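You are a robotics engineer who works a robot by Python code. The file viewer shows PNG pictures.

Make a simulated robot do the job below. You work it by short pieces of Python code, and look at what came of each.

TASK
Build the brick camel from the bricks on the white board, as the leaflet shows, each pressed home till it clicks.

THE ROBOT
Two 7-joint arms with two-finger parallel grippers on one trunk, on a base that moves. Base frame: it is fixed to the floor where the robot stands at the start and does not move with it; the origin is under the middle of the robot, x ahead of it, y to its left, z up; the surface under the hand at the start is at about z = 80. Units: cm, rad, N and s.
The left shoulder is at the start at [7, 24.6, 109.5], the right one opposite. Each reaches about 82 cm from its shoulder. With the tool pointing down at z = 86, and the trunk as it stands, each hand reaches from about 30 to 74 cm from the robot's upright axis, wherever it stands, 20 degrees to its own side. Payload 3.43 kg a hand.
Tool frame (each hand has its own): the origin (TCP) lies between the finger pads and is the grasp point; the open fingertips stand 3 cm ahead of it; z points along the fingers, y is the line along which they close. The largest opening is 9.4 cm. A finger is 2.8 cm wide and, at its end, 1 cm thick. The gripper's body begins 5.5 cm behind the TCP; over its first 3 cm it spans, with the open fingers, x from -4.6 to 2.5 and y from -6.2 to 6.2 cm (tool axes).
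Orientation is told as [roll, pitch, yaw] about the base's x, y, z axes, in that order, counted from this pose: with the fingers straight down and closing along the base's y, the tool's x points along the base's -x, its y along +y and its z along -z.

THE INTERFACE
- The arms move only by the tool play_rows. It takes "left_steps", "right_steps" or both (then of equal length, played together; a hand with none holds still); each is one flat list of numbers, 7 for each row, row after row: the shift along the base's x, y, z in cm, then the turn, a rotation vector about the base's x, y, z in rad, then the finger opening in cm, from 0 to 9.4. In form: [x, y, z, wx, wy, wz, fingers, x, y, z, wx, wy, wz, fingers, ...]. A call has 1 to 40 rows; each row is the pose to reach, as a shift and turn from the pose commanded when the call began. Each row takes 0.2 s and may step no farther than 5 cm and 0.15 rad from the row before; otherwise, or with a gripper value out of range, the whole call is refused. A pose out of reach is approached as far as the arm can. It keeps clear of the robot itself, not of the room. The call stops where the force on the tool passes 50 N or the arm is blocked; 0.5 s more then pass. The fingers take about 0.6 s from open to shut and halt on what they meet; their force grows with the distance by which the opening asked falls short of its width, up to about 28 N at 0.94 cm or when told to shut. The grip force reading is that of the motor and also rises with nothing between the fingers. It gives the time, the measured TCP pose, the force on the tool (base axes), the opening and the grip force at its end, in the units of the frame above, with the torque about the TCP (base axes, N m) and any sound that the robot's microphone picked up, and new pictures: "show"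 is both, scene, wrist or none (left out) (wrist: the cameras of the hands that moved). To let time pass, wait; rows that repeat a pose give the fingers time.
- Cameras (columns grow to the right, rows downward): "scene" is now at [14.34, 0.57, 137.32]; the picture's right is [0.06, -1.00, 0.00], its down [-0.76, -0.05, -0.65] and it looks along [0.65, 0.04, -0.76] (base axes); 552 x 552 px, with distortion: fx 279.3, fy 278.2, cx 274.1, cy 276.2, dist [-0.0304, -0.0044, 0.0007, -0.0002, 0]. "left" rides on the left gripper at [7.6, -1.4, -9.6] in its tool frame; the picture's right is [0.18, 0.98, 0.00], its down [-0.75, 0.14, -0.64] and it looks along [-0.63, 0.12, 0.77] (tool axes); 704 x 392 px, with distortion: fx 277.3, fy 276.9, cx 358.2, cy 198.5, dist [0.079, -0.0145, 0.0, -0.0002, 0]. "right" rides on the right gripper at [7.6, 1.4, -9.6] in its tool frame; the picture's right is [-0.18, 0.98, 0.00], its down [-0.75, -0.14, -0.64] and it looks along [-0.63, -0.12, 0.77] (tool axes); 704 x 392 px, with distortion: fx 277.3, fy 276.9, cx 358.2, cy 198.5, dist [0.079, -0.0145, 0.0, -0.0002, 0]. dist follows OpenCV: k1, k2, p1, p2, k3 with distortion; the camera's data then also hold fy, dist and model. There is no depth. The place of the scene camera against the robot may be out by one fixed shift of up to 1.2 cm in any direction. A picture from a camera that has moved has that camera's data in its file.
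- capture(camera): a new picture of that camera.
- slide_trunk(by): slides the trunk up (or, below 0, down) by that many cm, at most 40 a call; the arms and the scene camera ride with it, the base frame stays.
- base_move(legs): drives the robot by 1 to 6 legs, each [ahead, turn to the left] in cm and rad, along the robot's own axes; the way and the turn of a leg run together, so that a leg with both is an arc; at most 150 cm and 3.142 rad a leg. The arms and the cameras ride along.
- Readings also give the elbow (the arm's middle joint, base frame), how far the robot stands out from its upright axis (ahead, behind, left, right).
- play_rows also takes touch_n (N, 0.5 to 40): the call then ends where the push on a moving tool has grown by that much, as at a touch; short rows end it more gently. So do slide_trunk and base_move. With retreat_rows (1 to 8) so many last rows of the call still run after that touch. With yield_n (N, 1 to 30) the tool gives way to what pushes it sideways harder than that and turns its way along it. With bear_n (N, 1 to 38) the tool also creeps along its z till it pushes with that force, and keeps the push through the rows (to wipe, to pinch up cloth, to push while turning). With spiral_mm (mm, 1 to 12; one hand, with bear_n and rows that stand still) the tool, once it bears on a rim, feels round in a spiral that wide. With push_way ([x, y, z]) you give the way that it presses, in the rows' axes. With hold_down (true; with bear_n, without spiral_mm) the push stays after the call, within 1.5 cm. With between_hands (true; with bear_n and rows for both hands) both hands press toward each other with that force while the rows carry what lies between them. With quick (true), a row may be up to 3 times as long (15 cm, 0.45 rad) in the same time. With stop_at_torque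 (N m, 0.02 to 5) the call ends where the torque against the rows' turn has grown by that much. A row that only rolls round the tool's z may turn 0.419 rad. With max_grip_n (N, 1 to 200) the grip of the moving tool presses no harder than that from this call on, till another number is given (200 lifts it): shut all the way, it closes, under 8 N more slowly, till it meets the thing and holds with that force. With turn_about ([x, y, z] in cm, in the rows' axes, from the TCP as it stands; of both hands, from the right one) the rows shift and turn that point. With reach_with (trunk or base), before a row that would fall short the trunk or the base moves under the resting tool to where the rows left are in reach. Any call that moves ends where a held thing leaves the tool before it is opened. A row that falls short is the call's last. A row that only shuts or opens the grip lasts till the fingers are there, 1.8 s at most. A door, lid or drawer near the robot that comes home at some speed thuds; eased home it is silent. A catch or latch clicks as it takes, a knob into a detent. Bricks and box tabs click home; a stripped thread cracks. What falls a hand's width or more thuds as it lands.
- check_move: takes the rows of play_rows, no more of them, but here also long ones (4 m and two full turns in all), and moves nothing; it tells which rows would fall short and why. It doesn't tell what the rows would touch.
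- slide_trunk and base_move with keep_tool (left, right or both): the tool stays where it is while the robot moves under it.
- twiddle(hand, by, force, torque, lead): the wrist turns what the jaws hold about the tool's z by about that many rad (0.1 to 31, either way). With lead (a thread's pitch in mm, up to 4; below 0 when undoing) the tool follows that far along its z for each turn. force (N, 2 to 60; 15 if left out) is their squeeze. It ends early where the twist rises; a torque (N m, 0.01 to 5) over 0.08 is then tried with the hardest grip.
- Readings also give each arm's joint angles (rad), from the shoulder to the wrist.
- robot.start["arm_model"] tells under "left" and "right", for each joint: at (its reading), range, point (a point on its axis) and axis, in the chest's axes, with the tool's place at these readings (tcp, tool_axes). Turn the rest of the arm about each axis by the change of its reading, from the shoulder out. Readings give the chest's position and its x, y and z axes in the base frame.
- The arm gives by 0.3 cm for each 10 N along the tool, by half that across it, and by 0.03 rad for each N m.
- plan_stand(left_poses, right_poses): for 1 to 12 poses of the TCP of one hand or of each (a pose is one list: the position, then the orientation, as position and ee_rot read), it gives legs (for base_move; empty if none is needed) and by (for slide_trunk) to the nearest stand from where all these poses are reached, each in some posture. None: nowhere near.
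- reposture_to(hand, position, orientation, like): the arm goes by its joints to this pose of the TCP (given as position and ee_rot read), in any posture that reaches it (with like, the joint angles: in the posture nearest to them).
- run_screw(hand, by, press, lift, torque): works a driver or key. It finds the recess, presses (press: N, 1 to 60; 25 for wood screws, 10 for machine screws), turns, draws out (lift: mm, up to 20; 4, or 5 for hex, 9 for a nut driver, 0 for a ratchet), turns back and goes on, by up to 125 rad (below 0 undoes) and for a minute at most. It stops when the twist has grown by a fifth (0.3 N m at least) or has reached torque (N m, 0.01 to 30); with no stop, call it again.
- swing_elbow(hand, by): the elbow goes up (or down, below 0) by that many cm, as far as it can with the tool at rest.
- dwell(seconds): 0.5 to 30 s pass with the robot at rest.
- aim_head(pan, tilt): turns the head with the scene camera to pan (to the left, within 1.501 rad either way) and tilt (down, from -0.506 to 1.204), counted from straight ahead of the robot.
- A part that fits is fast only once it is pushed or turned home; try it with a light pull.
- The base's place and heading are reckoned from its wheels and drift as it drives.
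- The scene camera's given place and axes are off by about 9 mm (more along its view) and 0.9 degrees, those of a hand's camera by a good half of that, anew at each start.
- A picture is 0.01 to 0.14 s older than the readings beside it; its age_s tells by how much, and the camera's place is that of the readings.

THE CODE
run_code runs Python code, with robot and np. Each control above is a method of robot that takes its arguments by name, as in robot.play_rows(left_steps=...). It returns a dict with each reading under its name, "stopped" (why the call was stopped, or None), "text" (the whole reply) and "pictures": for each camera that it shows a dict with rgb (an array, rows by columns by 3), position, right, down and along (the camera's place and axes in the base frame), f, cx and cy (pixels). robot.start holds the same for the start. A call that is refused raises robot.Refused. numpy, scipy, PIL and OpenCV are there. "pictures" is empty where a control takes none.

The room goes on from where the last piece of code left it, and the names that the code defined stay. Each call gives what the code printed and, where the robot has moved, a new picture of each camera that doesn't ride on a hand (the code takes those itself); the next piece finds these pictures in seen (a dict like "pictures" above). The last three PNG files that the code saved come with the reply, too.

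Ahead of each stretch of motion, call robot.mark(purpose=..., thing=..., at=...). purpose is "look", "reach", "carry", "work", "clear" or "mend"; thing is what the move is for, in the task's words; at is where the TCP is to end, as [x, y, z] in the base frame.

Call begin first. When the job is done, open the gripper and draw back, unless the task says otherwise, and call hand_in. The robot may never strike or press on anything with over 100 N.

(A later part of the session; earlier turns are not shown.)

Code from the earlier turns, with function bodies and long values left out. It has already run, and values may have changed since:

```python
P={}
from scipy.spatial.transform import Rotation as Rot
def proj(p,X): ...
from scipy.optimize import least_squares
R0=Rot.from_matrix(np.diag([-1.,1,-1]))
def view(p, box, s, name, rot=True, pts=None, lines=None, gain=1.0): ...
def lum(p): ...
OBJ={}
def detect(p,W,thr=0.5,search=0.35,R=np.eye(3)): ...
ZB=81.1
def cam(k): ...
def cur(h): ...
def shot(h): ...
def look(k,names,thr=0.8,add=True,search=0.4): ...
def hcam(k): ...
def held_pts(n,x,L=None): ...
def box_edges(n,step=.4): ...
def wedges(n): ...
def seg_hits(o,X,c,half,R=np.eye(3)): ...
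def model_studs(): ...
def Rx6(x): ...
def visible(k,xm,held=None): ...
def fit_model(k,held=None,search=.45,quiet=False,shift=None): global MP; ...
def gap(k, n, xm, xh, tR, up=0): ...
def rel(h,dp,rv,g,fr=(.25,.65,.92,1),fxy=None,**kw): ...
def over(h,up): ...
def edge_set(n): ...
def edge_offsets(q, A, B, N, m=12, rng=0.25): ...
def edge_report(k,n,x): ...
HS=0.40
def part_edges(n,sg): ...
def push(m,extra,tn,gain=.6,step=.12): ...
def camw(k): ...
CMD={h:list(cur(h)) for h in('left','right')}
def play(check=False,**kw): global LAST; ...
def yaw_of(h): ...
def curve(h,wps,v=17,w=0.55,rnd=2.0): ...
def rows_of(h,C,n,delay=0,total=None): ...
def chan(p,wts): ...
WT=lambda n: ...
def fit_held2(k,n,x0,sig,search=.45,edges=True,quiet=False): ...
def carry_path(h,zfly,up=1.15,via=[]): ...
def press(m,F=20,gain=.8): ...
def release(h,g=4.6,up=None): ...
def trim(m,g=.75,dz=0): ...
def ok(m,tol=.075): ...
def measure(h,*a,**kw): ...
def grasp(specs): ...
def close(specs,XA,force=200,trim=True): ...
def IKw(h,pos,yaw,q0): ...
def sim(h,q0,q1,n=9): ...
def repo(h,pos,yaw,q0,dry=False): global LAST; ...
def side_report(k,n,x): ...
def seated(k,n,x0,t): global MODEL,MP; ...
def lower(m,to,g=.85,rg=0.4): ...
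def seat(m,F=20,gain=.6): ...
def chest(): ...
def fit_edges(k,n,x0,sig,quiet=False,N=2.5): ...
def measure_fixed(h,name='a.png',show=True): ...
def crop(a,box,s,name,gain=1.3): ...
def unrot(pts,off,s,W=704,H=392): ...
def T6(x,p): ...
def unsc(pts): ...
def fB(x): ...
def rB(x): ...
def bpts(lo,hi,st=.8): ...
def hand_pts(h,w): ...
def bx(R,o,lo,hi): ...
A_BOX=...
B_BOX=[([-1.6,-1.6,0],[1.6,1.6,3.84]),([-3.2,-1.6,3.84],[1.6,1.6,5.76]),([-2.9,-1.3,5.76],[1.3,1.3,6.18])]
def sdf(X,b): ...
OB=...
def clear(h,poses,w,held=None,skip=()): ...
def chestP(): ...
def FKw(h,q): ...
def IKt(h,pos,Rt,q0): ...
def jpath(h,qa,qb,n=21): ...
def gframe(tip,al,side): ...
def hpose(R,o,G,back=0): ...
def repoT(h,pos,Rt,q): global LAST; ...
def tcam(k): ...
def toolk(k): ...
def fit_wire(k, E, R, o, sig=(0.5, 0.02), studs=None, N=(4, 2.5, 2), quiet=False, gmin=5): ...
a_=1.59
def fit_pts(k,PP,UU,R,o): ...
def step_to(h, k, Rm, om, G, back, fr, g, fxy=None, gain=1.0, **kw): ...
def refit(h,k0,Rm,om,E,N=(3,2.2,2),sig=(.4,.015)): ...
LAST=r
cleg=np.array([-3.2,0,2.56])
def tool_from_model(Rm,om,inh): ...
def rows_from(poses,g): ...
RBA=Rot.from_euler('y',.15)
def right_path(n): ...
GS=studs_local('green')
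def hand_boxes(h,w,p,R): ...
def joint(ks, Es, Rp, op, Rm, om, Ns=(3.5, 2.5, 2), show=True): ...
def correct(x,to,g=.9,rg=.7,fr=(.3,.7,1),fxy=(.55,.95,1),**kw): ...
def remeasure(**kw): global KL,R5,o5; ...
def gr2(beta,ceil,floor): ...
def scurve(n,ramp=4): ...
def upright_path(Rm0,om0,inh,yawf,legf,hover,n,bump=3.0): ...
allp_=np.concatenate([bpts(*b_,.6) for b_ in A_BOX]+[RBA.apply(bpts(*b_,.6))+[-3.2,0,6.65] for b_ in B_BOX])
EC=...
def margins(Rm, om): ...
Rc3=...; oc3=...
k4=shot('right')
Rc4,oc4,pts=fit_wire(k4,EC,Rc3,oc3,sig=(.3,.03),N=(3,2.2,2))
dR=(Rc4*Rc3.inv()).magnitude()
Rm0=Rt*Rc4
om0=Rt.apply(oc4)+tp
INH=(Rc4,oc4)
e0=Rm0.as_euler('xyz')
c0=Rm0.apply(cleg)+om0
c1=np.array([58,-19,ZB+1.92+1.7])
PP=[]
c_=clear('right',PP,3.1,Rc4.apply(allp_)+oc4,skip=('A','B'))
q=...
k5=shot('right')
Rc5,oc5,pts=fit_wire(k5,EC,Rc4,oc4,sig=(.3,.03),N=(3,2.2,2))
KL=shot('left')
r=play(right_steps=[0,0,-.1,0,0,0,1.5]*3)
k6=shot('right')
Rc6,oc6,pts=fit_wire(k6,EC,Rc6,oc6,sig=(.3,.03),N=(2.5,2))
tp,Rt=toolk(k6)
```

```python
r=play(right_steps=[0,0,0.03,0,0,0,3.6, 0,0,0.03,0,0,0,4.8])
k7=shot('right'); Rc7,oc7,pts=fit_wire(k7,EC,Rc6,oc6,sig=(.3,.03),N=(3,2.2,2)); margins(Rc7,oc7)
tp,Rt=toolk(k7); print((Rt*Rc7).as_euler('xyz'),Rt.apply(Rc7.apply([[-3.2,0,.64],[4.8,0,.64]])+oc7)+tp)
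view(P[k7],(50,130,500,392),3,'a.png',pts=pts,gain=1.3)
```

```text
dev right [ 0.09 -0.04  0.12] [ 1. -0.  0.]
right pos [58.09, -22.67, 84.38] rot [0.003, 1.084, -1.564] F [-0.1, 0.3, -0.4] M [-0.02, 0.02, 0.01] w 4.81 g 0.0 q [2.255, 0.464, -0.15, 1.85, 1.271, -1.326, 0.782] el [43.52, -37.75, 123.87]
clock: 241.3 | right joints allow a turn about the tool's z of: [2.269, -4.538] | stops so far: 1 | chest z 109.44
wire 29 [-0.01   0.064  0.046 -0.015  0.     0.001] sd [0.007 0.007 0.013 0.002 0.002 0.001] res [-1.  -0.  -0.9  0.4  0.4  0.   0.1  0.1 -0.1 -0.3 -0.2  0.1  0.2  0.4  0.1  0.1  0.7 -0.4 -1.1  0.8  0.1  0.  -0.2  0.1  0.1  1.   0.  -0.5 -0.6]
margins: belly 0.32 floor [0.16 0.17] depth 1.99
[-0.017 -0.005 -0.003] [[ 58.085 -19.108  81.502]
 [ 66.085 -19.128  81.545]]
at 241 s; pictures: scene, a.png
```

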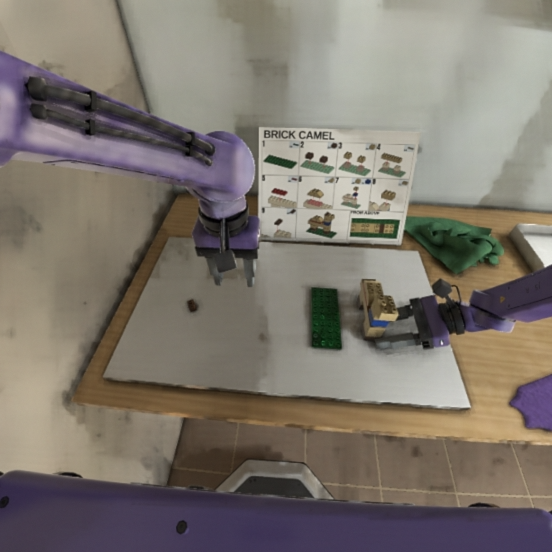

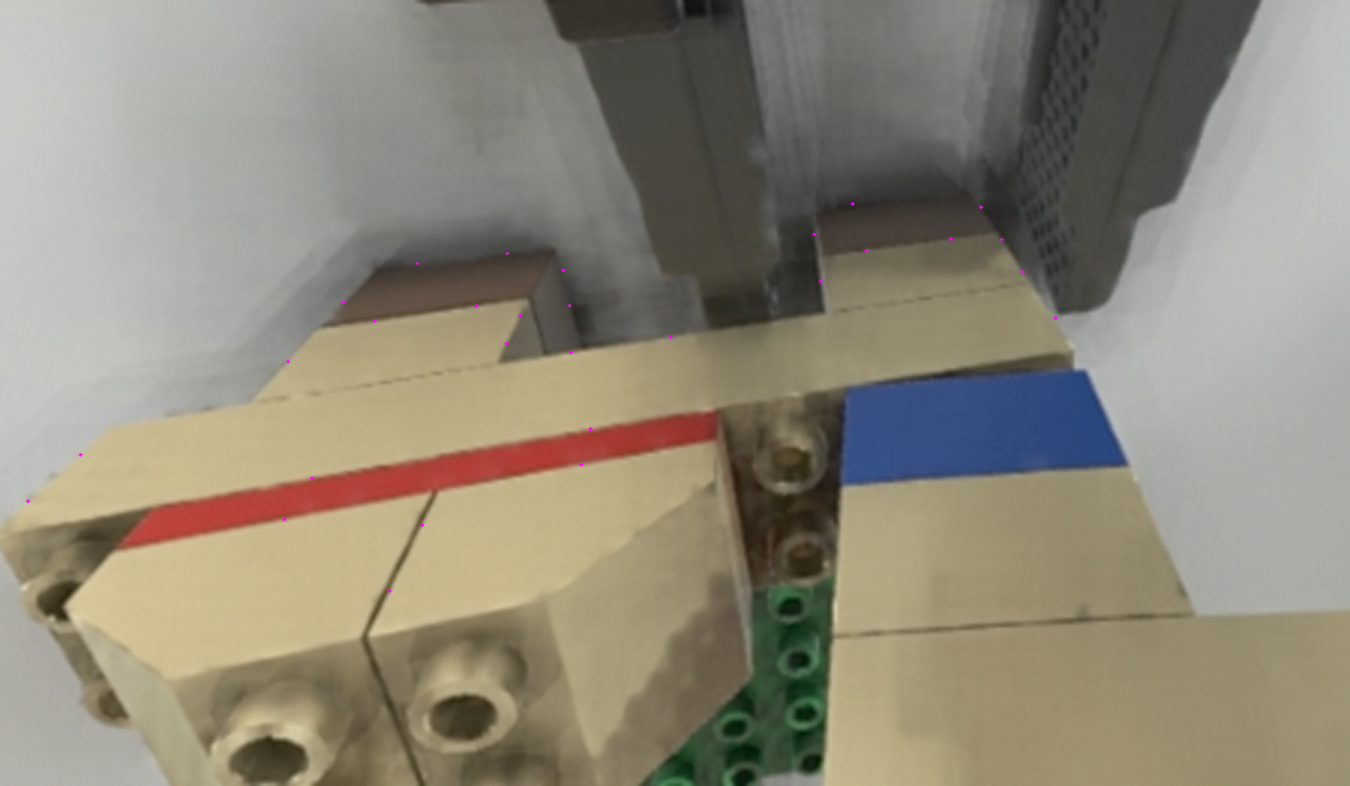

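```python
from scipy.interpolate import PchipInterpolator
RS=Rot.from_euler('z',-.004); oS=np.array([61.28,-19.08,ZB-.64])
OB['A']=[bx(RS,oS,*b_) for b_ in A_BOX]; OB['B']=[bx(RS*RBA,RS.apply([-3.2,0,6.65])+oS,*b_) for b_ in B_BOX]
def flow(h,W,T,Rf,F,n,ramp=3):
    # W: via positions after the present one, T: their times, F: share of the turn at each
    p0,Rw=CMD[h]; Rt0=Rw*R0; sp=PchipInterpolator([0]+T,np.r_[[p0],W]); ff=PchipInterpolator([0]+T,[0]+F); rv=(Rf*Rt0.inv()).as_rotvec()
    return [(sp(s*T[-1]),Rot.from_rotvec(rv*float(ff(s*T[-1])))*Rt0) for s in scurve(n,ramp)]
p0=CMD['right'][0]; RV=Rot.from_euler('z',-.004)*R0
PP=flow('right',[p0+[0,-1.6,.4],p0+[0,-3.4,1.3],[61,-26.5,92.5],[63.6,-22.5,97.3],[63.6,-19.1,96.2]],[.5,.85,2.1,3.2,3.9],RV,[0,0,.5,.95,1],26)
print(max((a[1]*b[1].inv()).magnitude() for a,b in zip(PP,PP[1:])))
for i in range(0,8): clear('right',[PP[i]],4.8)
c_=clear('right',PP[8:],5.2)
q=np.array(LAST['right_joint angles'])
for i,(p,R) in enumerate(PP):
    q,e,el=IKt('right',p,R,q)
    if i%4==2: print('  ',i,p.round(1),q.round(2),round(e,3),el.round(1))
print(robot.check_move(right_steps=rows_from(PP,4.8))['text'])
```

```text
0.16163127296456667
   clearance {('fingers', 'board'): (0.09, 0), ('fingers', 'A'): (0.41, 0), ('fingers', 'B'): (2.25, 0), ('body', 'board'): (1.06, 0)} of 1
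   clearance {('fingers', 'board'): (0.09, 0), ('fingers', 'A'): (0.45, 0), ('fingers', 'B'): (2.27, 0), ('body', 'board'): (1.06, 0)} of 1
   clearance {('fingers', 'board'): (0.13, 0), ('fingers', 'A'): (0.52, 0), ('fingers', 'B'): (2.36, 0), ('body', 'board'): (1.1, 0)} of 1
   clearance {('fingers', 'board'): (0.25, 0), ('fingers', 'A'): (0.66, 0), ('fingers', 'B'): (2.47, 0), ('body', 'board'): (1.22, 0)} of 1
   clearance {('fingers', 'board'): (0.44, 0), ('fingers', 'A'): (0.73, 0), ('fingers', 'B'): (2.59, 0), ('body', 'board'): (1.41, 0)} of 1
   clearance {('fingers', 'board'): (0.72, 0), ('fingers', 'A'): (0.99, 0), ('fingers', 'B'): (2.74, 0), ('body', 'board'): (1.69, 0)} of 1
   clearance {('fingers', 'board'): (1.19, 0), ('fingers', 'A'): (1.73, 0), ('fingers', 'B'): (2.82, 0), ('body', 'board'): (2.16, 0)} of 1
   clearance {('fingers', 'board'): (1.75, 0), ('fingers', 'A'): (1.91, 0), ('fingers', 'B'): (2.58, 0), ('body', 'board'): (2.77, 0)} of 1
   clearance {('fingers', 'board'): (2.35, 0), ('fingers', 'A'): (1.12, 4), ('fingers', 'B'): (1.43, 9), ('body', 'board'): (3.69, 0)} of 19
   2 [ 58.  -23.   84.3] [ 2.25  0.47 -0.15  1.83  1.27 -1.34  0.8 ] 0.0 [ 43.3 -38.  123.3]
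   6 [ 58.  -25.9  85.4] [ 2.29  0.5  -0.21  1.8   1.24 -1.41  0.85] 0.0 [ 42.4 -38.9 123.7]
   10 [ 59.1 -26.4  88.7] [ 2.38  0.37 -0.23  1.76  1.12 -1.46  0.8 ] 0.0 [ 42.  -35.6 126.8]
   14 [ 61.  -26.5  92.6] [ 2.5   0.14 -0.21  1.72  0.9  -1.42  0.58] 0.0 [ 40.9 -29.2 130.6]
   18 [ 63.  -24.5  96.2] [ 2.64 -0.09 -0.15  1.76  0.69 -1.25  0.31] 0.0 [ 37.9 -22.5 133.4]
   22 [ 63.6 -21.4  97.2] [ 2.72 -0.22 -0.07  1.82  0.6  -1.11  0.18] 0.0 [ 35.7 -18.6 134.1]
   26 [ 63.6 -19.1  96.2] [ 2.72 -0.26 -0.02  1.83  0.6  -1.06  0.18] 0.0 [ 35.6 -17.1 133.7]
every row is in reach
at 241 s; pictures: scene
```

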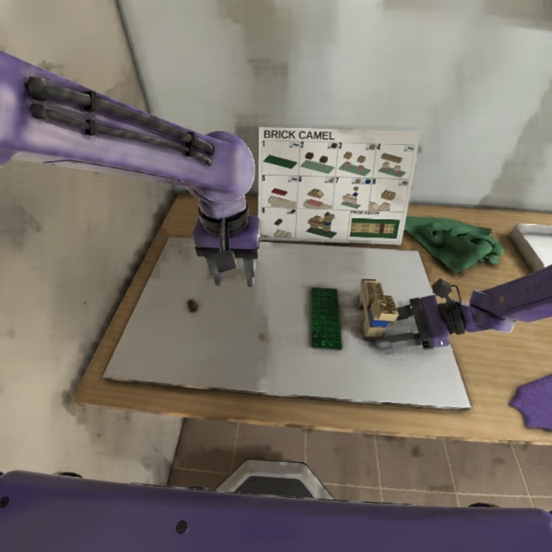

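```python
PP=flow('right',[p0+[0,-1.7,.4],p0+[0,-4.2,1.5],[61.5,-28.8,93],[64.6,-23.3,98.3],[64.2,-19.1,96.6]],[.5,.95,2.15,3.25,4.0],RV,[0,0,.52,.97,1],30)
print(max((a[1]*b[1].inv()).magnitude() for a,b in zip(PP,PP[1:])))
c_=clear('right',PP[9:],5.2); assert min(v[0] for v in c_.values())>2
c_=clear('right',PP[:9],4.8)
robot.mark(purpose='mend',thing='camel body',at=[62.8,-19.1,90.5])
rows=rows_from(PP,4.8)
for i in range(10,30): rows[7*i+6]=min(5.3,4.8+.1*(i-9))
r=play(check=True,right_steps=rows)
k8=shot('right'); view(P[k8],(100,100,600,392),3,'a.png',gain=1.2)
```

```text
0.15314377324982795
   clearance {('fingers', 'board'): (2.22, 0), ('fingers', 'A'): (3.03, 0), ('fingers', 'B'): (2.53, 21), ('body', 'board'): (3.38, 0)} of 22
   clearance {('fingers', 'board'): (0.09, 0), ('fingers', 'A'): (0.41, 0), ('fingers', 'B'): (2.25, 0), ('body', 'board'): (1.06, 0)} of 9
Traceback (most recent call last):
  File "code146", line 8, in <module>
    r=play(check=True,right_steps=rows)
  File "code39", line 9, in play
    r=robot.play_rows(**kw); LAST=r
Refused: row 13 steps farther than a row can; nothing moved
at 241 s; pictures: scene
```

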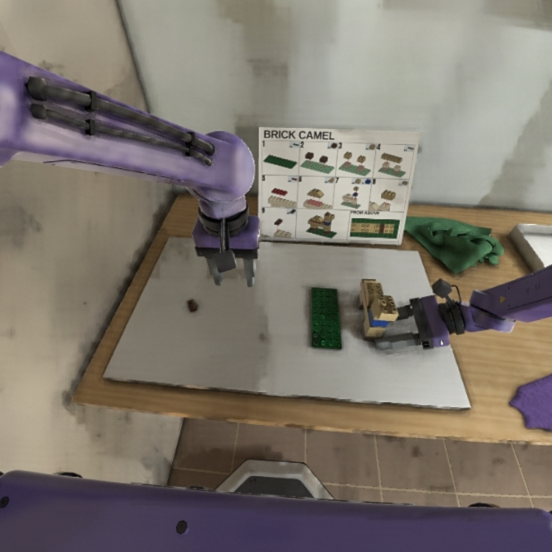

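```python
PP=flow('right',[p0+[0,-1.7,.4],p0+[0,-4.2,1.5],[61.5,-28.8,93],[64.6,-23.3,98.3],[64.2,-19.1,96.6]],[.5,.95,2.15,3.25,4.0],RV,[0,0,.52,.97,1],32)
print(max((a[1]*b[1].inv()).magnitude() for a,b in zip(PP,PP[1:])))
rows=rows_from(PP,4.8)
for i in range(10,32): rows[7*i+6]=min(5.3,4.8+.1*(i-9))
r=play(check=True,right_steps=rows)
k8=shot('right'); view(P[k8],(100,100,600,392),3,'a.png',gain=1.2)
```

```text
0.14247199254856965
   dev right [-0.05  0.1   0.11] [-1.  2. -1.]
right pos [64.15, -19.0, 96.71] rot [-0.001, 0.002, -0.005] F [0.1, -0.5, 0.1] M [0.0, 0.0, -0.03] w 5.3 g 0.0 q [2.714, -0.183, 0.031, 1.813, 0.478, -1.052, 0.272] el [36.15, -19.34, 134.23]
clock: 248.2 | right joints allow a turn about the tool's z of: [0.524, -5.236] | stops so far: 1 | chest z 109.54
at 248 s; pictures: scene, a.png
```

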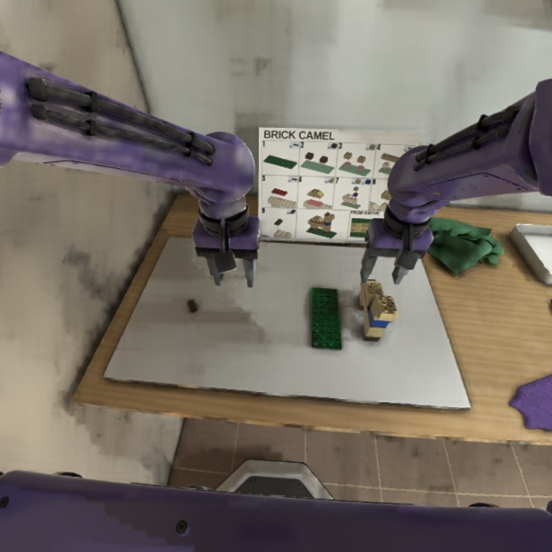

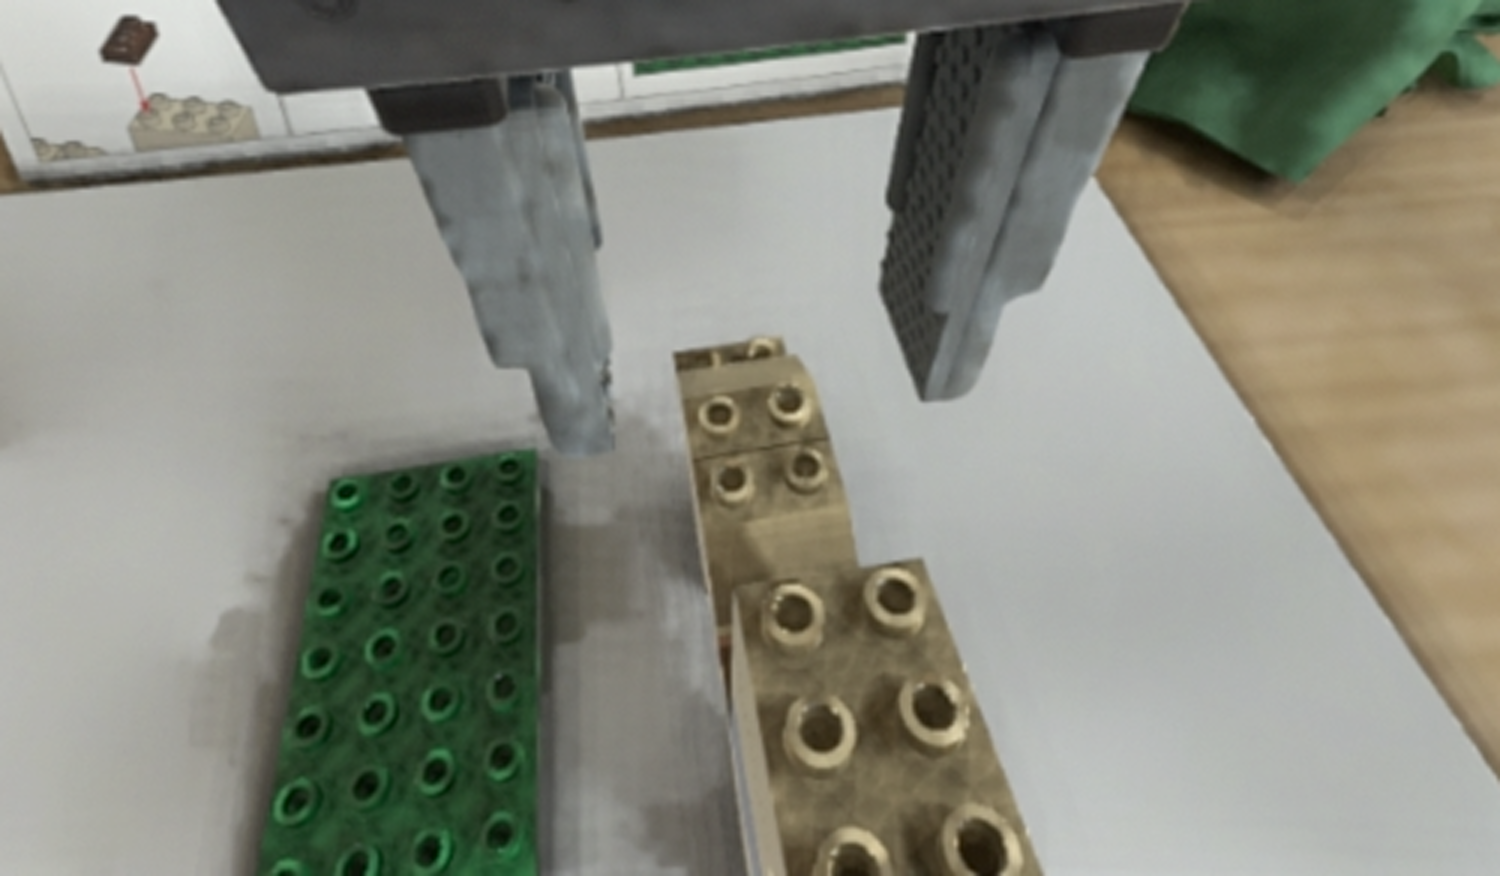

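```python
HUMP=np.array([[x,y,8.96+HS] for x in(2.4,4.0) for y in(-.8,.8)]); HEADS=np.array([[x,y,5.76+HS] for x in(.8,-.8,-2.4) for y in(-.8,.8)])
def fit_studs(k,S_,R,o,sig,search=.5,U0=None,thr=.7):
    lum(P[k]); q=cam(k); c=S_.mean(0); x=np.zeros(6); sig=np.array(sig,float); T=lambda p,x:Rot.from_rotvec(x[3:]).apply(R.apply(p-c))+R.apply(c)+o+x[:3]
    if U0 is not None: x=least_squares(lambda x:np.r_[(proj(q,T(S_,x))-U0).ravel()/.4,x/sig],x).x; search=.15
    for it in range(3):
        D=detect(q,T(S_,x),thr=thr,search=search if it==0 else .12,R=(Rot.from_rotvec(x[3:])*R).as_matrix()); ix=[d[0] for d in D]; uv=np.array([d[1] for d in D])
        if len(D)<2: raise RuntimeError('studs not seen')
        s=least_squares(lambda x:np.r_[(proj(q,T(S_[ix],x))-uv).ravel()/.2,x/sig],x,loss='soft_l1',f_scale=2); x=s.x
    Rn=Rot.from_rotvec(x[3:])*R; on=T(np.zeros(3),x); print('studs',len(D),'rms',(np.sqrt(np.mean(s.fun[:-6]**2))*.2).round(2),'pose',on,Rn.as_euler('xyz'),'centre',T(c,x))
    return Rn,on,list(uv)
RS2,oS2,p1=fit_studs(k8,HUMP,RS,oS,[.5,.5,.06,.004,.004,.02])
UH=unrot([[893,598],[792,611],[935,707],[820,730],[980,845],[853,868]],[100,100],3)
RH2,oH2,p2=fit_studs(k8,HEADS,RS*RBA,RS.apply([-3.2,0,6.65])+oS,[.5,.5,.15,.1,.1,.05],U0=UH)
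print('neck in camel',RS2.inv().apply(oH2-oS2),(RS2.inv()*RH2).as_euler('xyz'))
OBJ['green#4']=np.array([62.1,-9.75,-.015]); p3=look(k8,['green#4'],add=False)
print(toolk(k8)[0],cur('right')[0])
view(P[k8],(100,180,520,392),3.4,'a.png',pts=p1+p2+p3,gain=1.2)
```

```text
studs 4 rms 0.24 pose [ 61.166 -19.192  80.848] [-0.001 -0.001  0.006] centre [ 64.357 -19.163  90.212]
studs 5 rms 0.07 pose [ 58.048 -19.179  87.487] [0.039 0.122 0.001] centre [ 58.001 -19.42   93.693]
neck in camel [-3.112  0.023  6.641] [ 0.04   0.123 -0.005]
green#4 25 [61.922 -9.66  -0.016] rms 0.14
[ 64.067 -18.941  96.679] [ 64.15 -19.    96.71]
at 248 s; pictures: a.png
```

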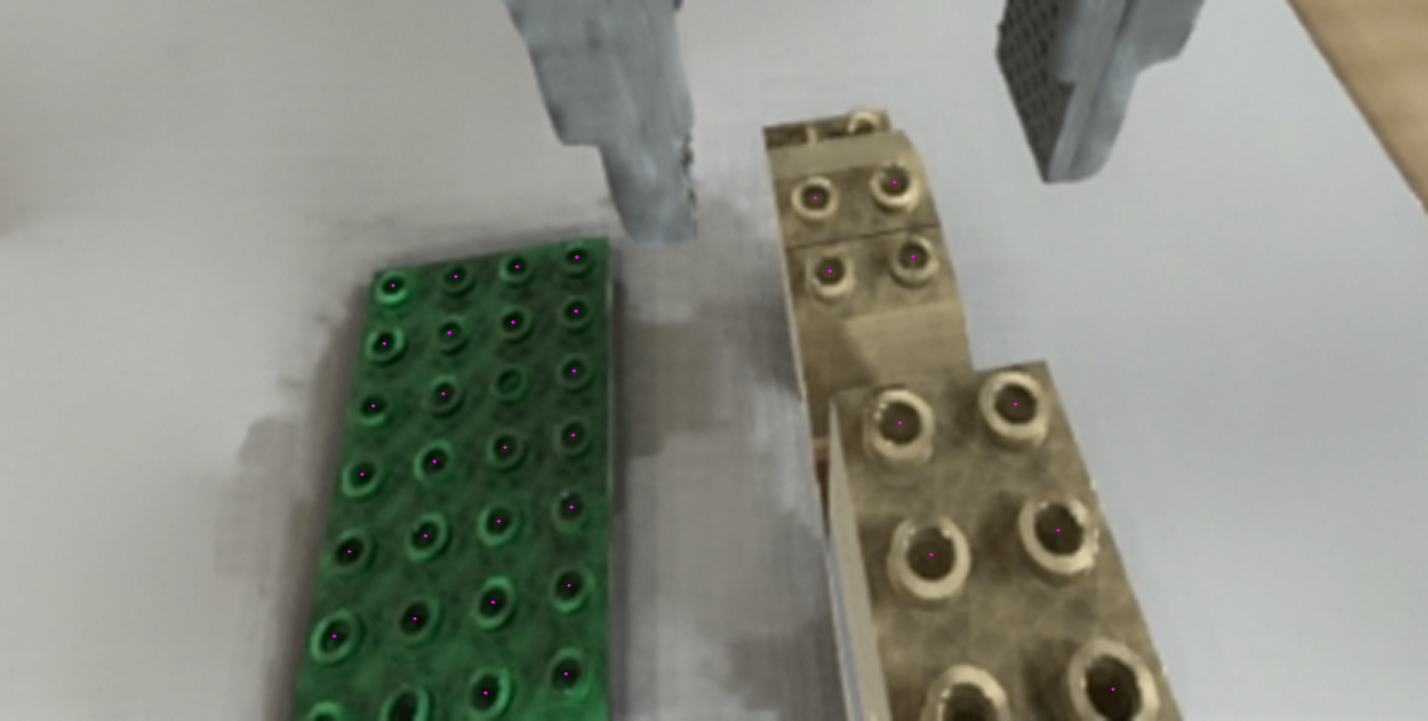

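```python
RS=Rot.from_euler('z',-.001); oS=oS2.copy(); oS[2]=ZB-.64; RNECK=RS2.inv()*RH2; ONECK=RS2.inv().apply(oH2-oS2)
OB['A']=[bx(RS,oS,*b_) for b_ in A_BOX]; OB['B']=[bx(RS*RNECK,RS.apply(ONECK)+oS,*b_) for b_ in B_BOX]
tp,Rt=toolk(k8); tgt=RS.apply([1.6,0,6.55+3.2])+oS; d=tgt-tp; rv=(RS*R0*Rt.inv()).as_rotvec(); print(d,rv)
fr=(.08,.28,.52,.76,.93,1); fx=(.25,.6,.85,1,1,1)
clear('right',[(tp+d*[a,a,b],Rt) for a,b in zip(fx,fr)],5.0)
robot.mark(purpose='mend',thing='camel body',at=[float(a) for a in tgt])
r=rel('right',d,rv,5.0,fr=fr,fxy=fx)
k9=shot('right'); tp,Rt=toolk(k9); RS3,oS3,p1=fit_studs(k9,HUMP,RS,oS,[.4,.4,.08,.003,.003,.005],search=.35)
off=tp-(RS3.apply([1.6,0,9.75])+oS3); print('tcp off',off)
view(P[k9],(150,100,560,392),3.4,'a.png',pts=p1,gain=1.2)
```

```text
[-1.301 -0.252 -6.108] [-0.    -0.003  0.004]
   clearance {('fingers', 'A'): (0.86, 2), ('fingers', 'B'): (1.23, 3), ('body', 'B'): (2.61, 5)} of 6
   dev right [-0.03 -0.14  0.04] [-0.  4. -4.]
right pos [62.86, -19.47, 90.56] rot [-0.001, 0.002, -0.005] F [-1.4, 0.2, -0.4] M [0.01, 0.02, -0.01] w 5.04 g 0.1 q [2.618, -0.187, 0.035, 1.892, 0.438, -0.846, 0.19] el [38.27, -19.37, 132.62]
clock: 249.9 | right joints allow a turn about the tool's z of: [0.524, -4.363] | stops so far: 1 | chest z 109.54
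studs 4 rms 0.32 pose [ 61.161 -19.077  80.93 ] [ 0.    -0.002 -0.003] centre [ 64.344 -19.086  90.296]
tcp off [-0.026 -0.085 -0.03 ]
at 250 s; pictures: scene, a.png
```

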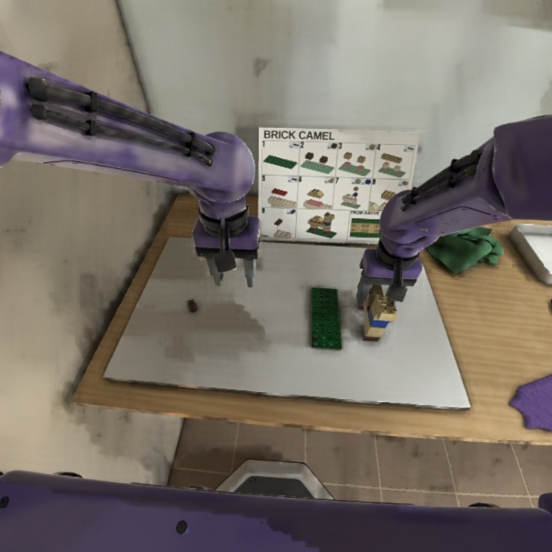

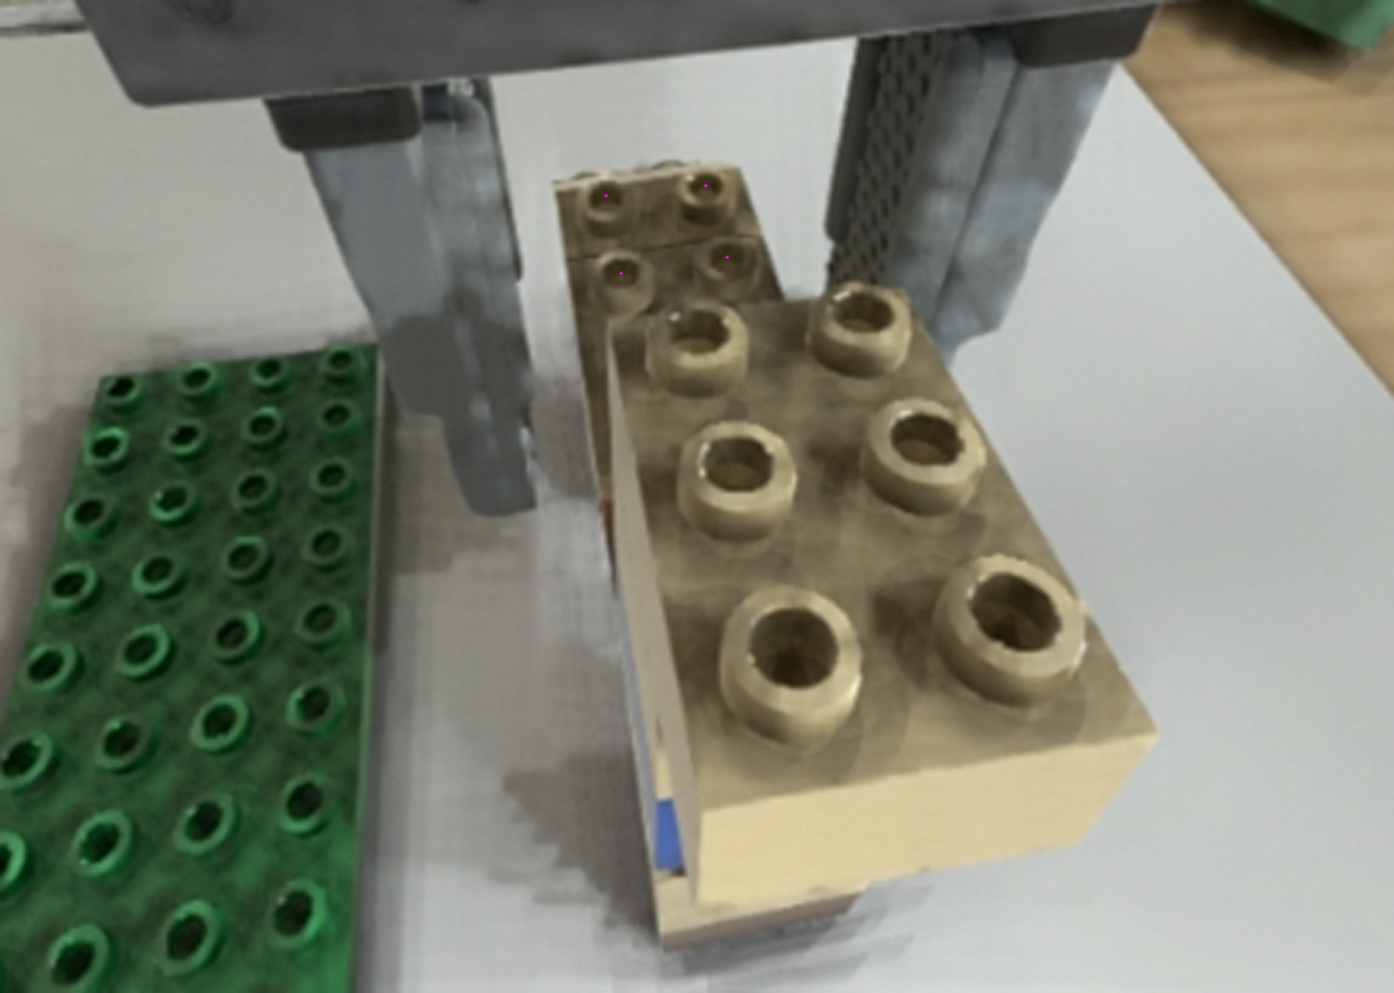

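```python
r=play(right_steps=[0,.04,0,0,0,0,4.1, 0,.05,0,0,0,0,3.5, 0,.05,0,0,0,0,1.5],max_grip_n=200)
assert 2.95<r['right_gripper_width']<3.2
k9=shot('right'); tp,Rt=toolk(k9); RS3,oS3,p1=fit_studs(k9,HUMP,RS,oS3,[.4,.4,.08,.003,.003,.005],search=.3)
INH=(Rt.inv()*RS3,Rt.inv().apply(oS3-tp)); print(INH[1],(R0*INH[0]).as_euler('xyz'))
g4=OBJ['green#4'].copy(); Rp=Rot.from_euler('z',g4[2]); op=np.array([g4[0],g4[1],ZB+.05])
pt,Rf=tool_from_model(Rp,op+[0,0,1.5],INH); p0=CMD['right'][0]; print(p0,tp,pt)
Rf=Rot.from_euler('z',g4[2])*R0
PP=flow('right',[p0+[0,.1,1.2],p0+[.1,1.5,2.7],pt+[-.1,-2.5,.7],pt],[.45,.9,1.7,2.4],Rf,[0,.1,.8,1],15)
heldC=INH[0].apply(allp_)+INH[1]; c_=clear('right',PP[3:],3.1,heldC,skip=('A','B')); assert c_[('held','plate')][0]>1
robot.mark(purpose='mend',thing='camel body',at=[float(a) for a in pt-[0,0,1.5]])
r=play(check=True,right_steps=rows_from(PP,1.5))
kr=shot('right'); KL=shot('left')
view(P[kr],(150,100,560,392),3.4,'a.png',gain=1.2); view(P[KL],(470,170,704,392),5,'b.png',gain=1.2)
```

```text
dev right [0.08 0.11 0.08] [ 2. -4. -2.]
right pos [62.96, -19.2, 90.61] rot [0.001, -0.005, -0.004] F [-0.4, -0.2, 1.6] M [-0.03, 0.08, 0.02] w 3.11 g 27.7 q [2.62, -0.188, 0.037, 1.895, 0.438, -0.834, 0.188] el [38.54, -19.23, 132.45]
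clock: 250.8 | right joints allow a turn about the tool's z of: [0.524, -4.363] | stops so far: 1 | chest z 109.54
studs 3 rms 0.18 pose [ 61.247 -19.028  80.999] [ 0.001 -0.    -0.011] centre [ 64.446 -19.07   90.359]
[1.617 0.059 9.649] [ 0.     0.005 -0.006]
[ 62.9   -19.285  90.55 ] [ 62.818 -19.099  90.656] [63.493 -9.732 92.668]
   clearance {('held', 'board'): (0.93, 0), ('held', 'plate'): (1.11, 12)} of 13
   dev right [ 0.07 -0.01 -0.04] [-1.  0.  2.]
right pos [63.56, -9.74, 92.63] rot [-0.001, 0.0, -0.014] F [-0.3, 0.5, -0.7] M [0.02, -0.03, -0.02] w 3.1 g 28.2 q [2.608, -0.192, 0.281, 1.759, 0.276, -0.958, 0.597] el [38.25, -18.48, 132.28]
clock: 254.0 | right joints allow a turn about the tool's z of: [0.524, -5.236] | stops so far: 1 | chest z 109.51
at 254 s; pictures: scene, a.png, b.png
```

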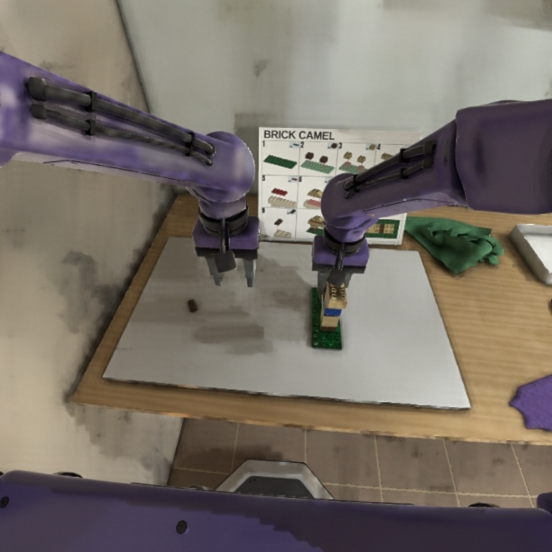

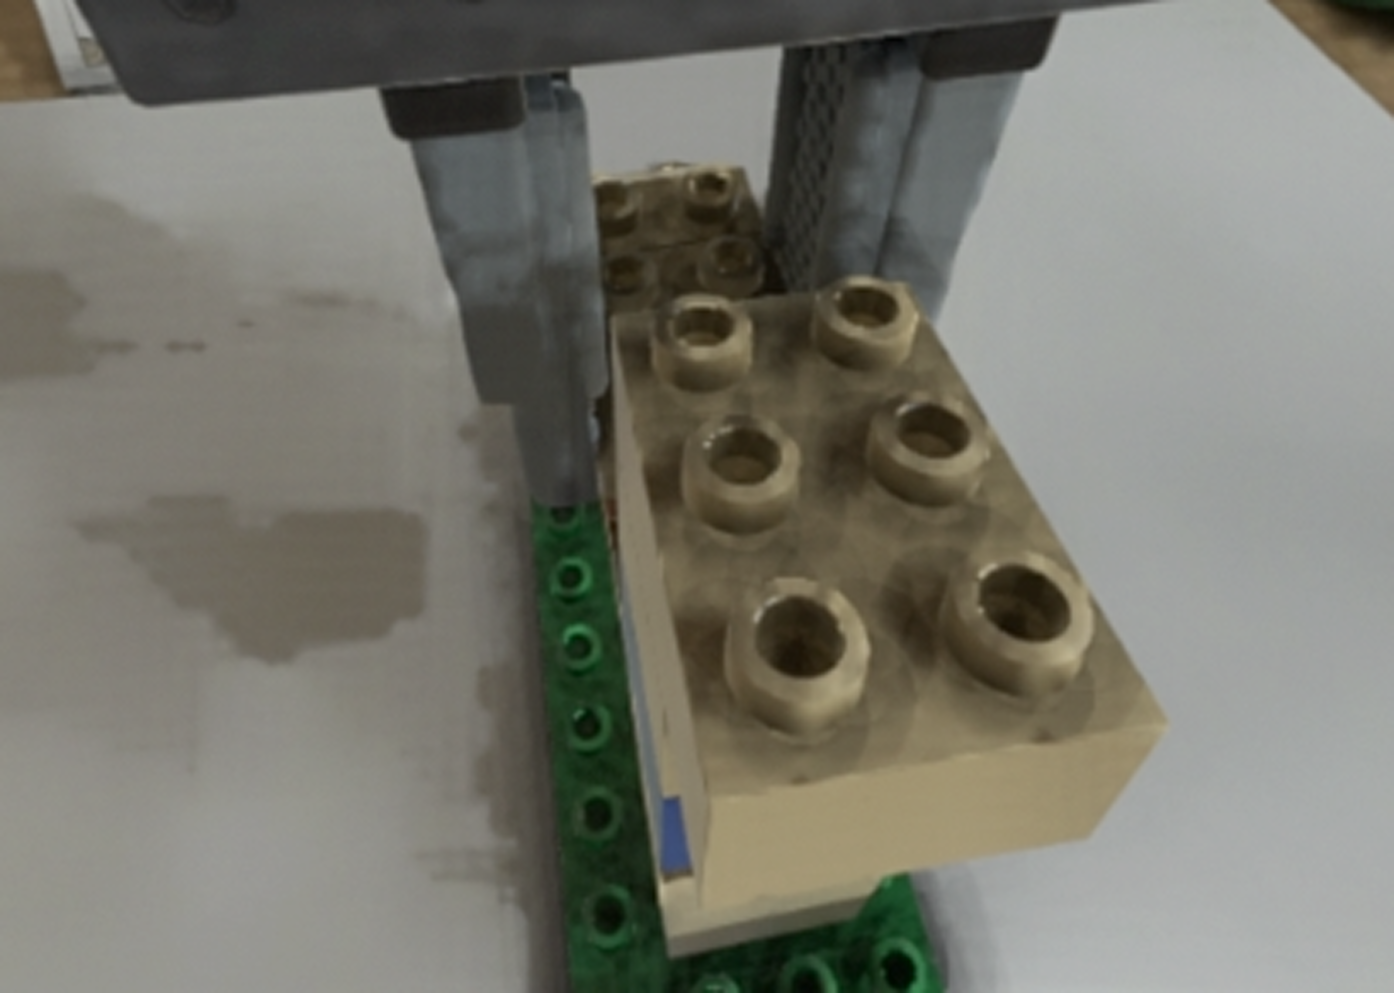

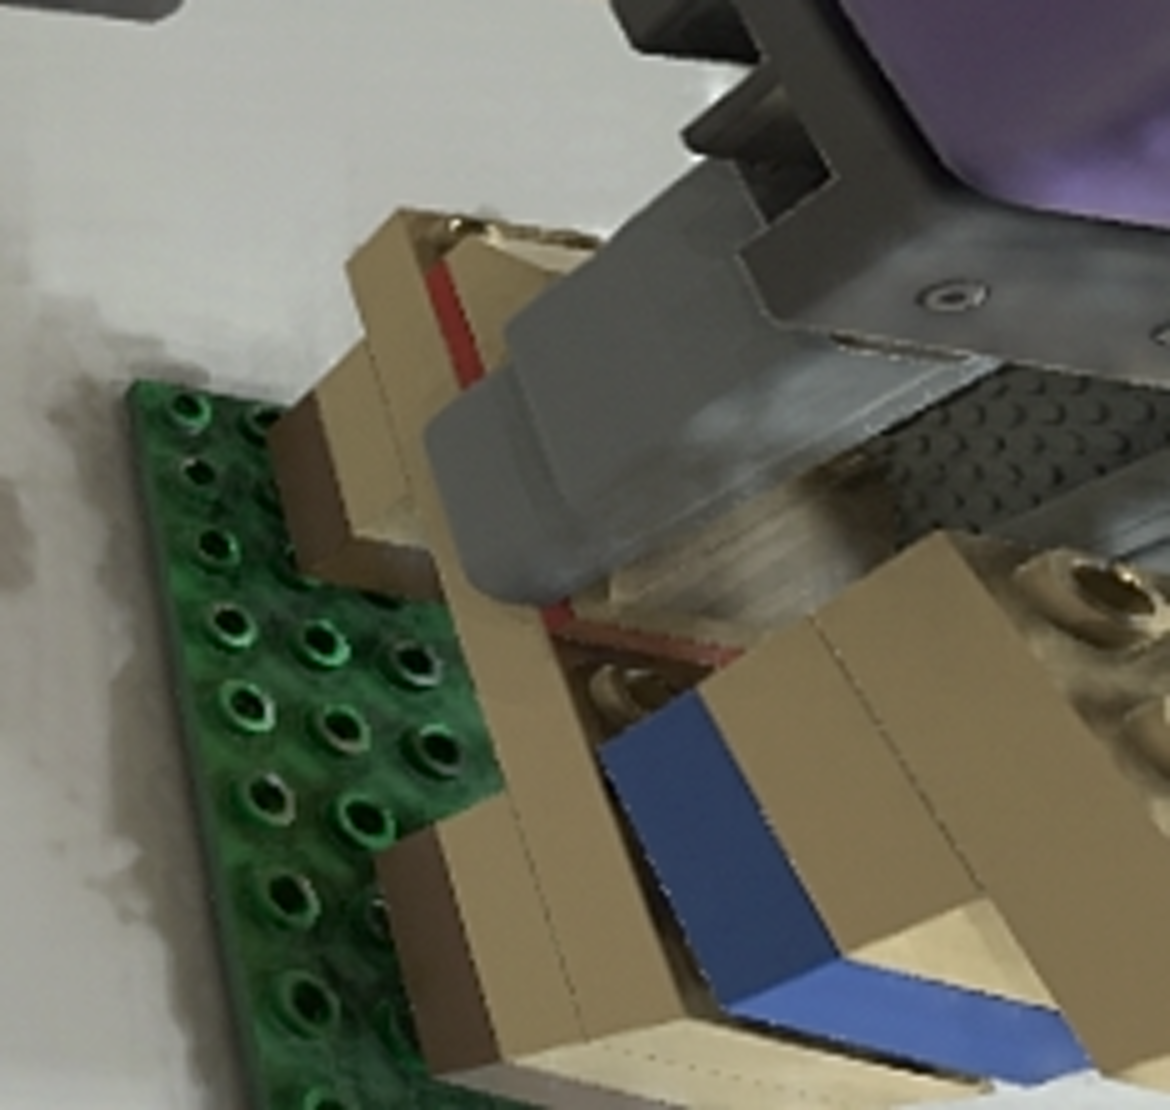

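```python
FLIP=Rot.identity(); RBA=RNECK
tp,Rt=toolk(kr); Rm=Rt*INH[0]; om=Rt.apply(INH[1])+tp; print('camera in camel',Rm.inv().apply(np.array(cam(kr)['position'])-om))
E_R=[([-4.79,-1.0,.64],[-4.79,1.4,.64]),([-4.79,-1.0,2.56],[-4.79,1.4,2.56]),([-4.79,a_,.8],[-4.79,a_,4.4]),([-4.6,a_,6.4],[-2.4,a_,6.4]),([-2.2,a_,6.4],[-.4,a_,6.4]),([3.2,-1.3,8.96],[3.2,.4,8.96])]
E_L=[([-4.6,a_,.64],[-1.8,a_,.64]),([3.4,a_,.64],[6.2,a_,.64]),([-4.6,a_,2.56],[-1.8,a_,2.56]),([3.4,a_,2.56],[6.2,a_,2.56]),([-1.3,a_,4.48],[1.2,a_,4.48]),([4,a_,6.4],[6.1,a_,6.4]),([4,a_,7.04],[6.1,a_,7.04]),
     ([-1.61,a_,.8],[-1.61,a_,2.4]),([-1.61,a_,2.7],[-1.61,a_,4.3]),([6.39,a_,.8],[6.39,a_,2.4]),([6.39,a_,2.7],[6.39,a_,4.3]),([7.99,a_,4.7],[7.99,a_,6.2]),([6.6,a_,4.48],[7.8,a_,4.48]),([3.21,-.8,.64],[3.21,1.4,.64]),([3.21,0,2.56],[3.21,1.4,2.56]),([-4.79,a_,2.8],[-4.79,a_,6.2]),([-4.6,a_,6.4],[-2.4,a_,6.4]),([-4.79,0,2.56],[-4.79,1.4,2.56])]
_v=view
def meas2(show=True,**kw):
    global KL,kr
    kr=shot('right'); KL=shot('left'); tp,Rt=toolk(kr)
    x,feet=joint([kr,KL],[E_R,E_L],Rp,op,Rt*INH[0],Rt.apply(INH[1])+tp,show=False,**kw)
    if show:
        for i,(k,box,s_,E) in enumerate(((kr,(230,130,500,392),4,E_R),(KL,(480,200,704,392),5,E_L))):
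            y=x[6+6*i:12+6*i]; TP=lambda p:Rp.apply(Rot.from_rotvec(y[3:]).apply(p)+y[:3])+op; pe=np.concatenate([np.linspace(a,b,4) for a,b in E])
            view(P[k],box,s_,'ab'[i]+'.png',pts=proj(cam(k),np.r_[TP(Rot.from_rotvec(x[3:6]).apply(pe)+x[:3]),TP(GS[np.abs(GS[:,1]-2.4)<.1])]),gain=1.3)
    return x,feet
xj,feet=meas2()
```

```text
camera in camel [-7.089  1.805 19.404]
studs [6, 13] offset [-0.143 -0.107  1.546 -0.016  0.01  -0.   ] sd [0.012 0.015 0.029 0.005 0.003 0.002] 
 plates [[-0.038 -0.035 -0.11  -0.007  0.004  0.001]
 [ 0.234 -0.025 -0.178  0.001  0.001 -0.   ]] 
 edges [ 0.1  0.1 -0.1 -0.  -0.2 -0.1  0.2  0.  -0.2  0.2  0.3 -0.3  0.2  0.1  0.5  0.5  0.1 -0.1  0.1 -0.  -0.1  0.1  0.1 -0.  -0.2 -0.1 -0.2 -0.2 -0.4 -0.2  0.3
 -0.1 -0.1 -0.1  0.1 -0.  -0.1 -0.   0.   0.1 -0.1 -0.3  0.1  0.   0.1  0.1 -0.2 -0.2] stud rms 0.11740134831152145 
 front foot [-0.137 -0.095  1.577] rear foot [-0.137 -0.1    1.498]
at 254 s; pictures: a.png, b.png
```

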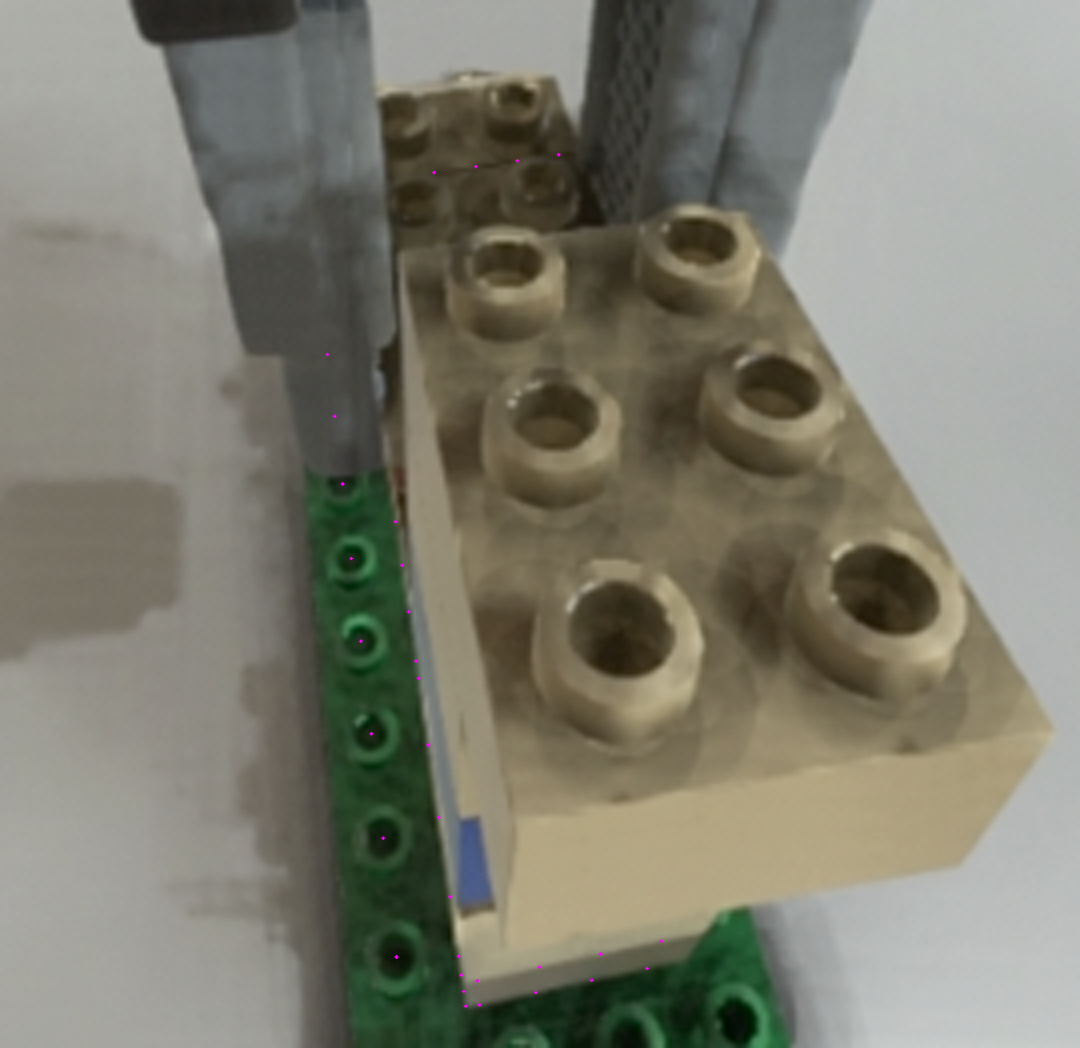

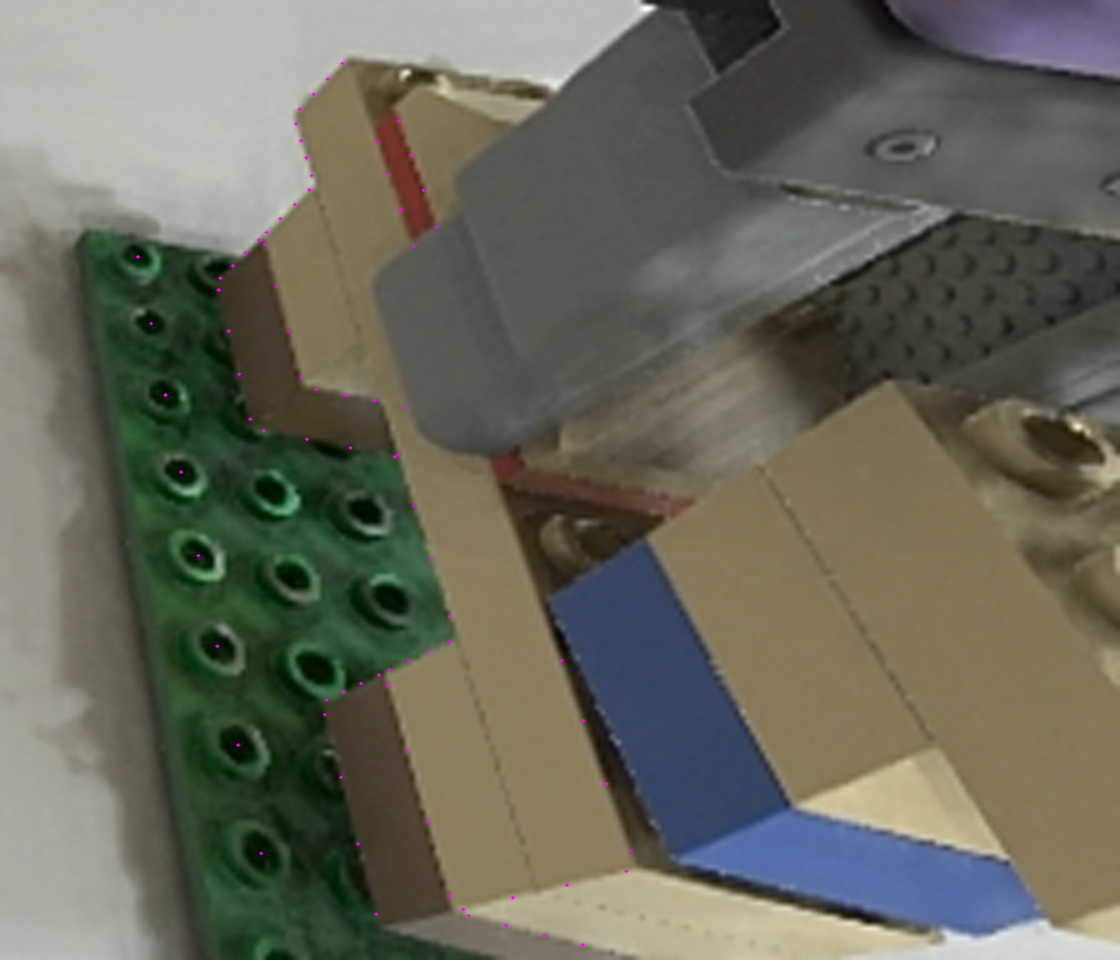

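```python
def correctR(x,to,g=.9,rg=.5,fr=(.3,.7,1),fxy=(.55,.95,1),**kw):
    tp,Rt=toolk(kr); c=np.array([.8,0,.64]); Rd=Rot.from_rotvec(x[3:6]); e=Rd.apply(c)+x[:3]-c
    rv=-Rp.apply(x[3:6])*rg*(np.abs(x[3:6])>.004); cw=Rp.apply(c+e)+op
    d=Rp.apply([-e[0]*g,-e[1]*g,to-e[2]])+np.cross(rv,tp-cw); print('move',d,rv)
    return rel('right',d,rv,1.5,fr=fr,fxy=fxy,**kw)
correctR(xj,.6,g=.85,rg=.5)
xj,feet=meas2()
```

```text
move [ 0.072  0.012 -0.933] [ 0.008 -0.005  0.   ]
   dev right [0.14 0.01 0.1 ] [ 0. -1.  2.]
right pos [63.72, -9.71, 91.83] rot [0.008, -0.006, -0.014] F [0.0, -0.4, -0.9] M [0.02, -0.04, -0.01] w 3.1 g 28.0 q [2.588, -0.192, 0.278, 1.765, 0.267, -0.918, 0.579] el [39.15, -18.36, 132.24]
clock: 255.0 | right joints allow a turn about the tool's z of: [0.349, -5.236] | stops so far: 1 | chest z 109.51
studs [6, 10] offset [ 0.069  0.002  0.613 -0.005  0.001 -0.001] sd [0.011 0.015 0.029 0.005 0.003 0.002] 
 plates [[ 0.049 -0.003 -0.042 -0.008  0.001 -0.   ]
 [ 0.252 -0.029 -0.208  0.003 -0.001  0.001]] 
 edges [ 0.   0.1 -0.   0.1 -0.  -0.1  0.1  0.1 -0.2  0.2  0.5 -0.2 -0.1 -0.1  0.2  0.3 -0.1 -0.   0.  -0.1  0.   0.2  0.   0.  -0.2 -0.  -0.1  0.3 -0.1 -0.1  0.2
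  0.9 -0.2 -0.2 -0.1 -0.  -0.1 -0.1  0.   0.1 -0.   0.   0.1  0.   0.1 -0.  -0.2 -0.1] stud rms 0.10801937066917316 
 front foot [0.07  0.006 0.618] rear foot [0.07  0.002 0.607]
at 255 s; pictures: scene, a.png, b.png
```

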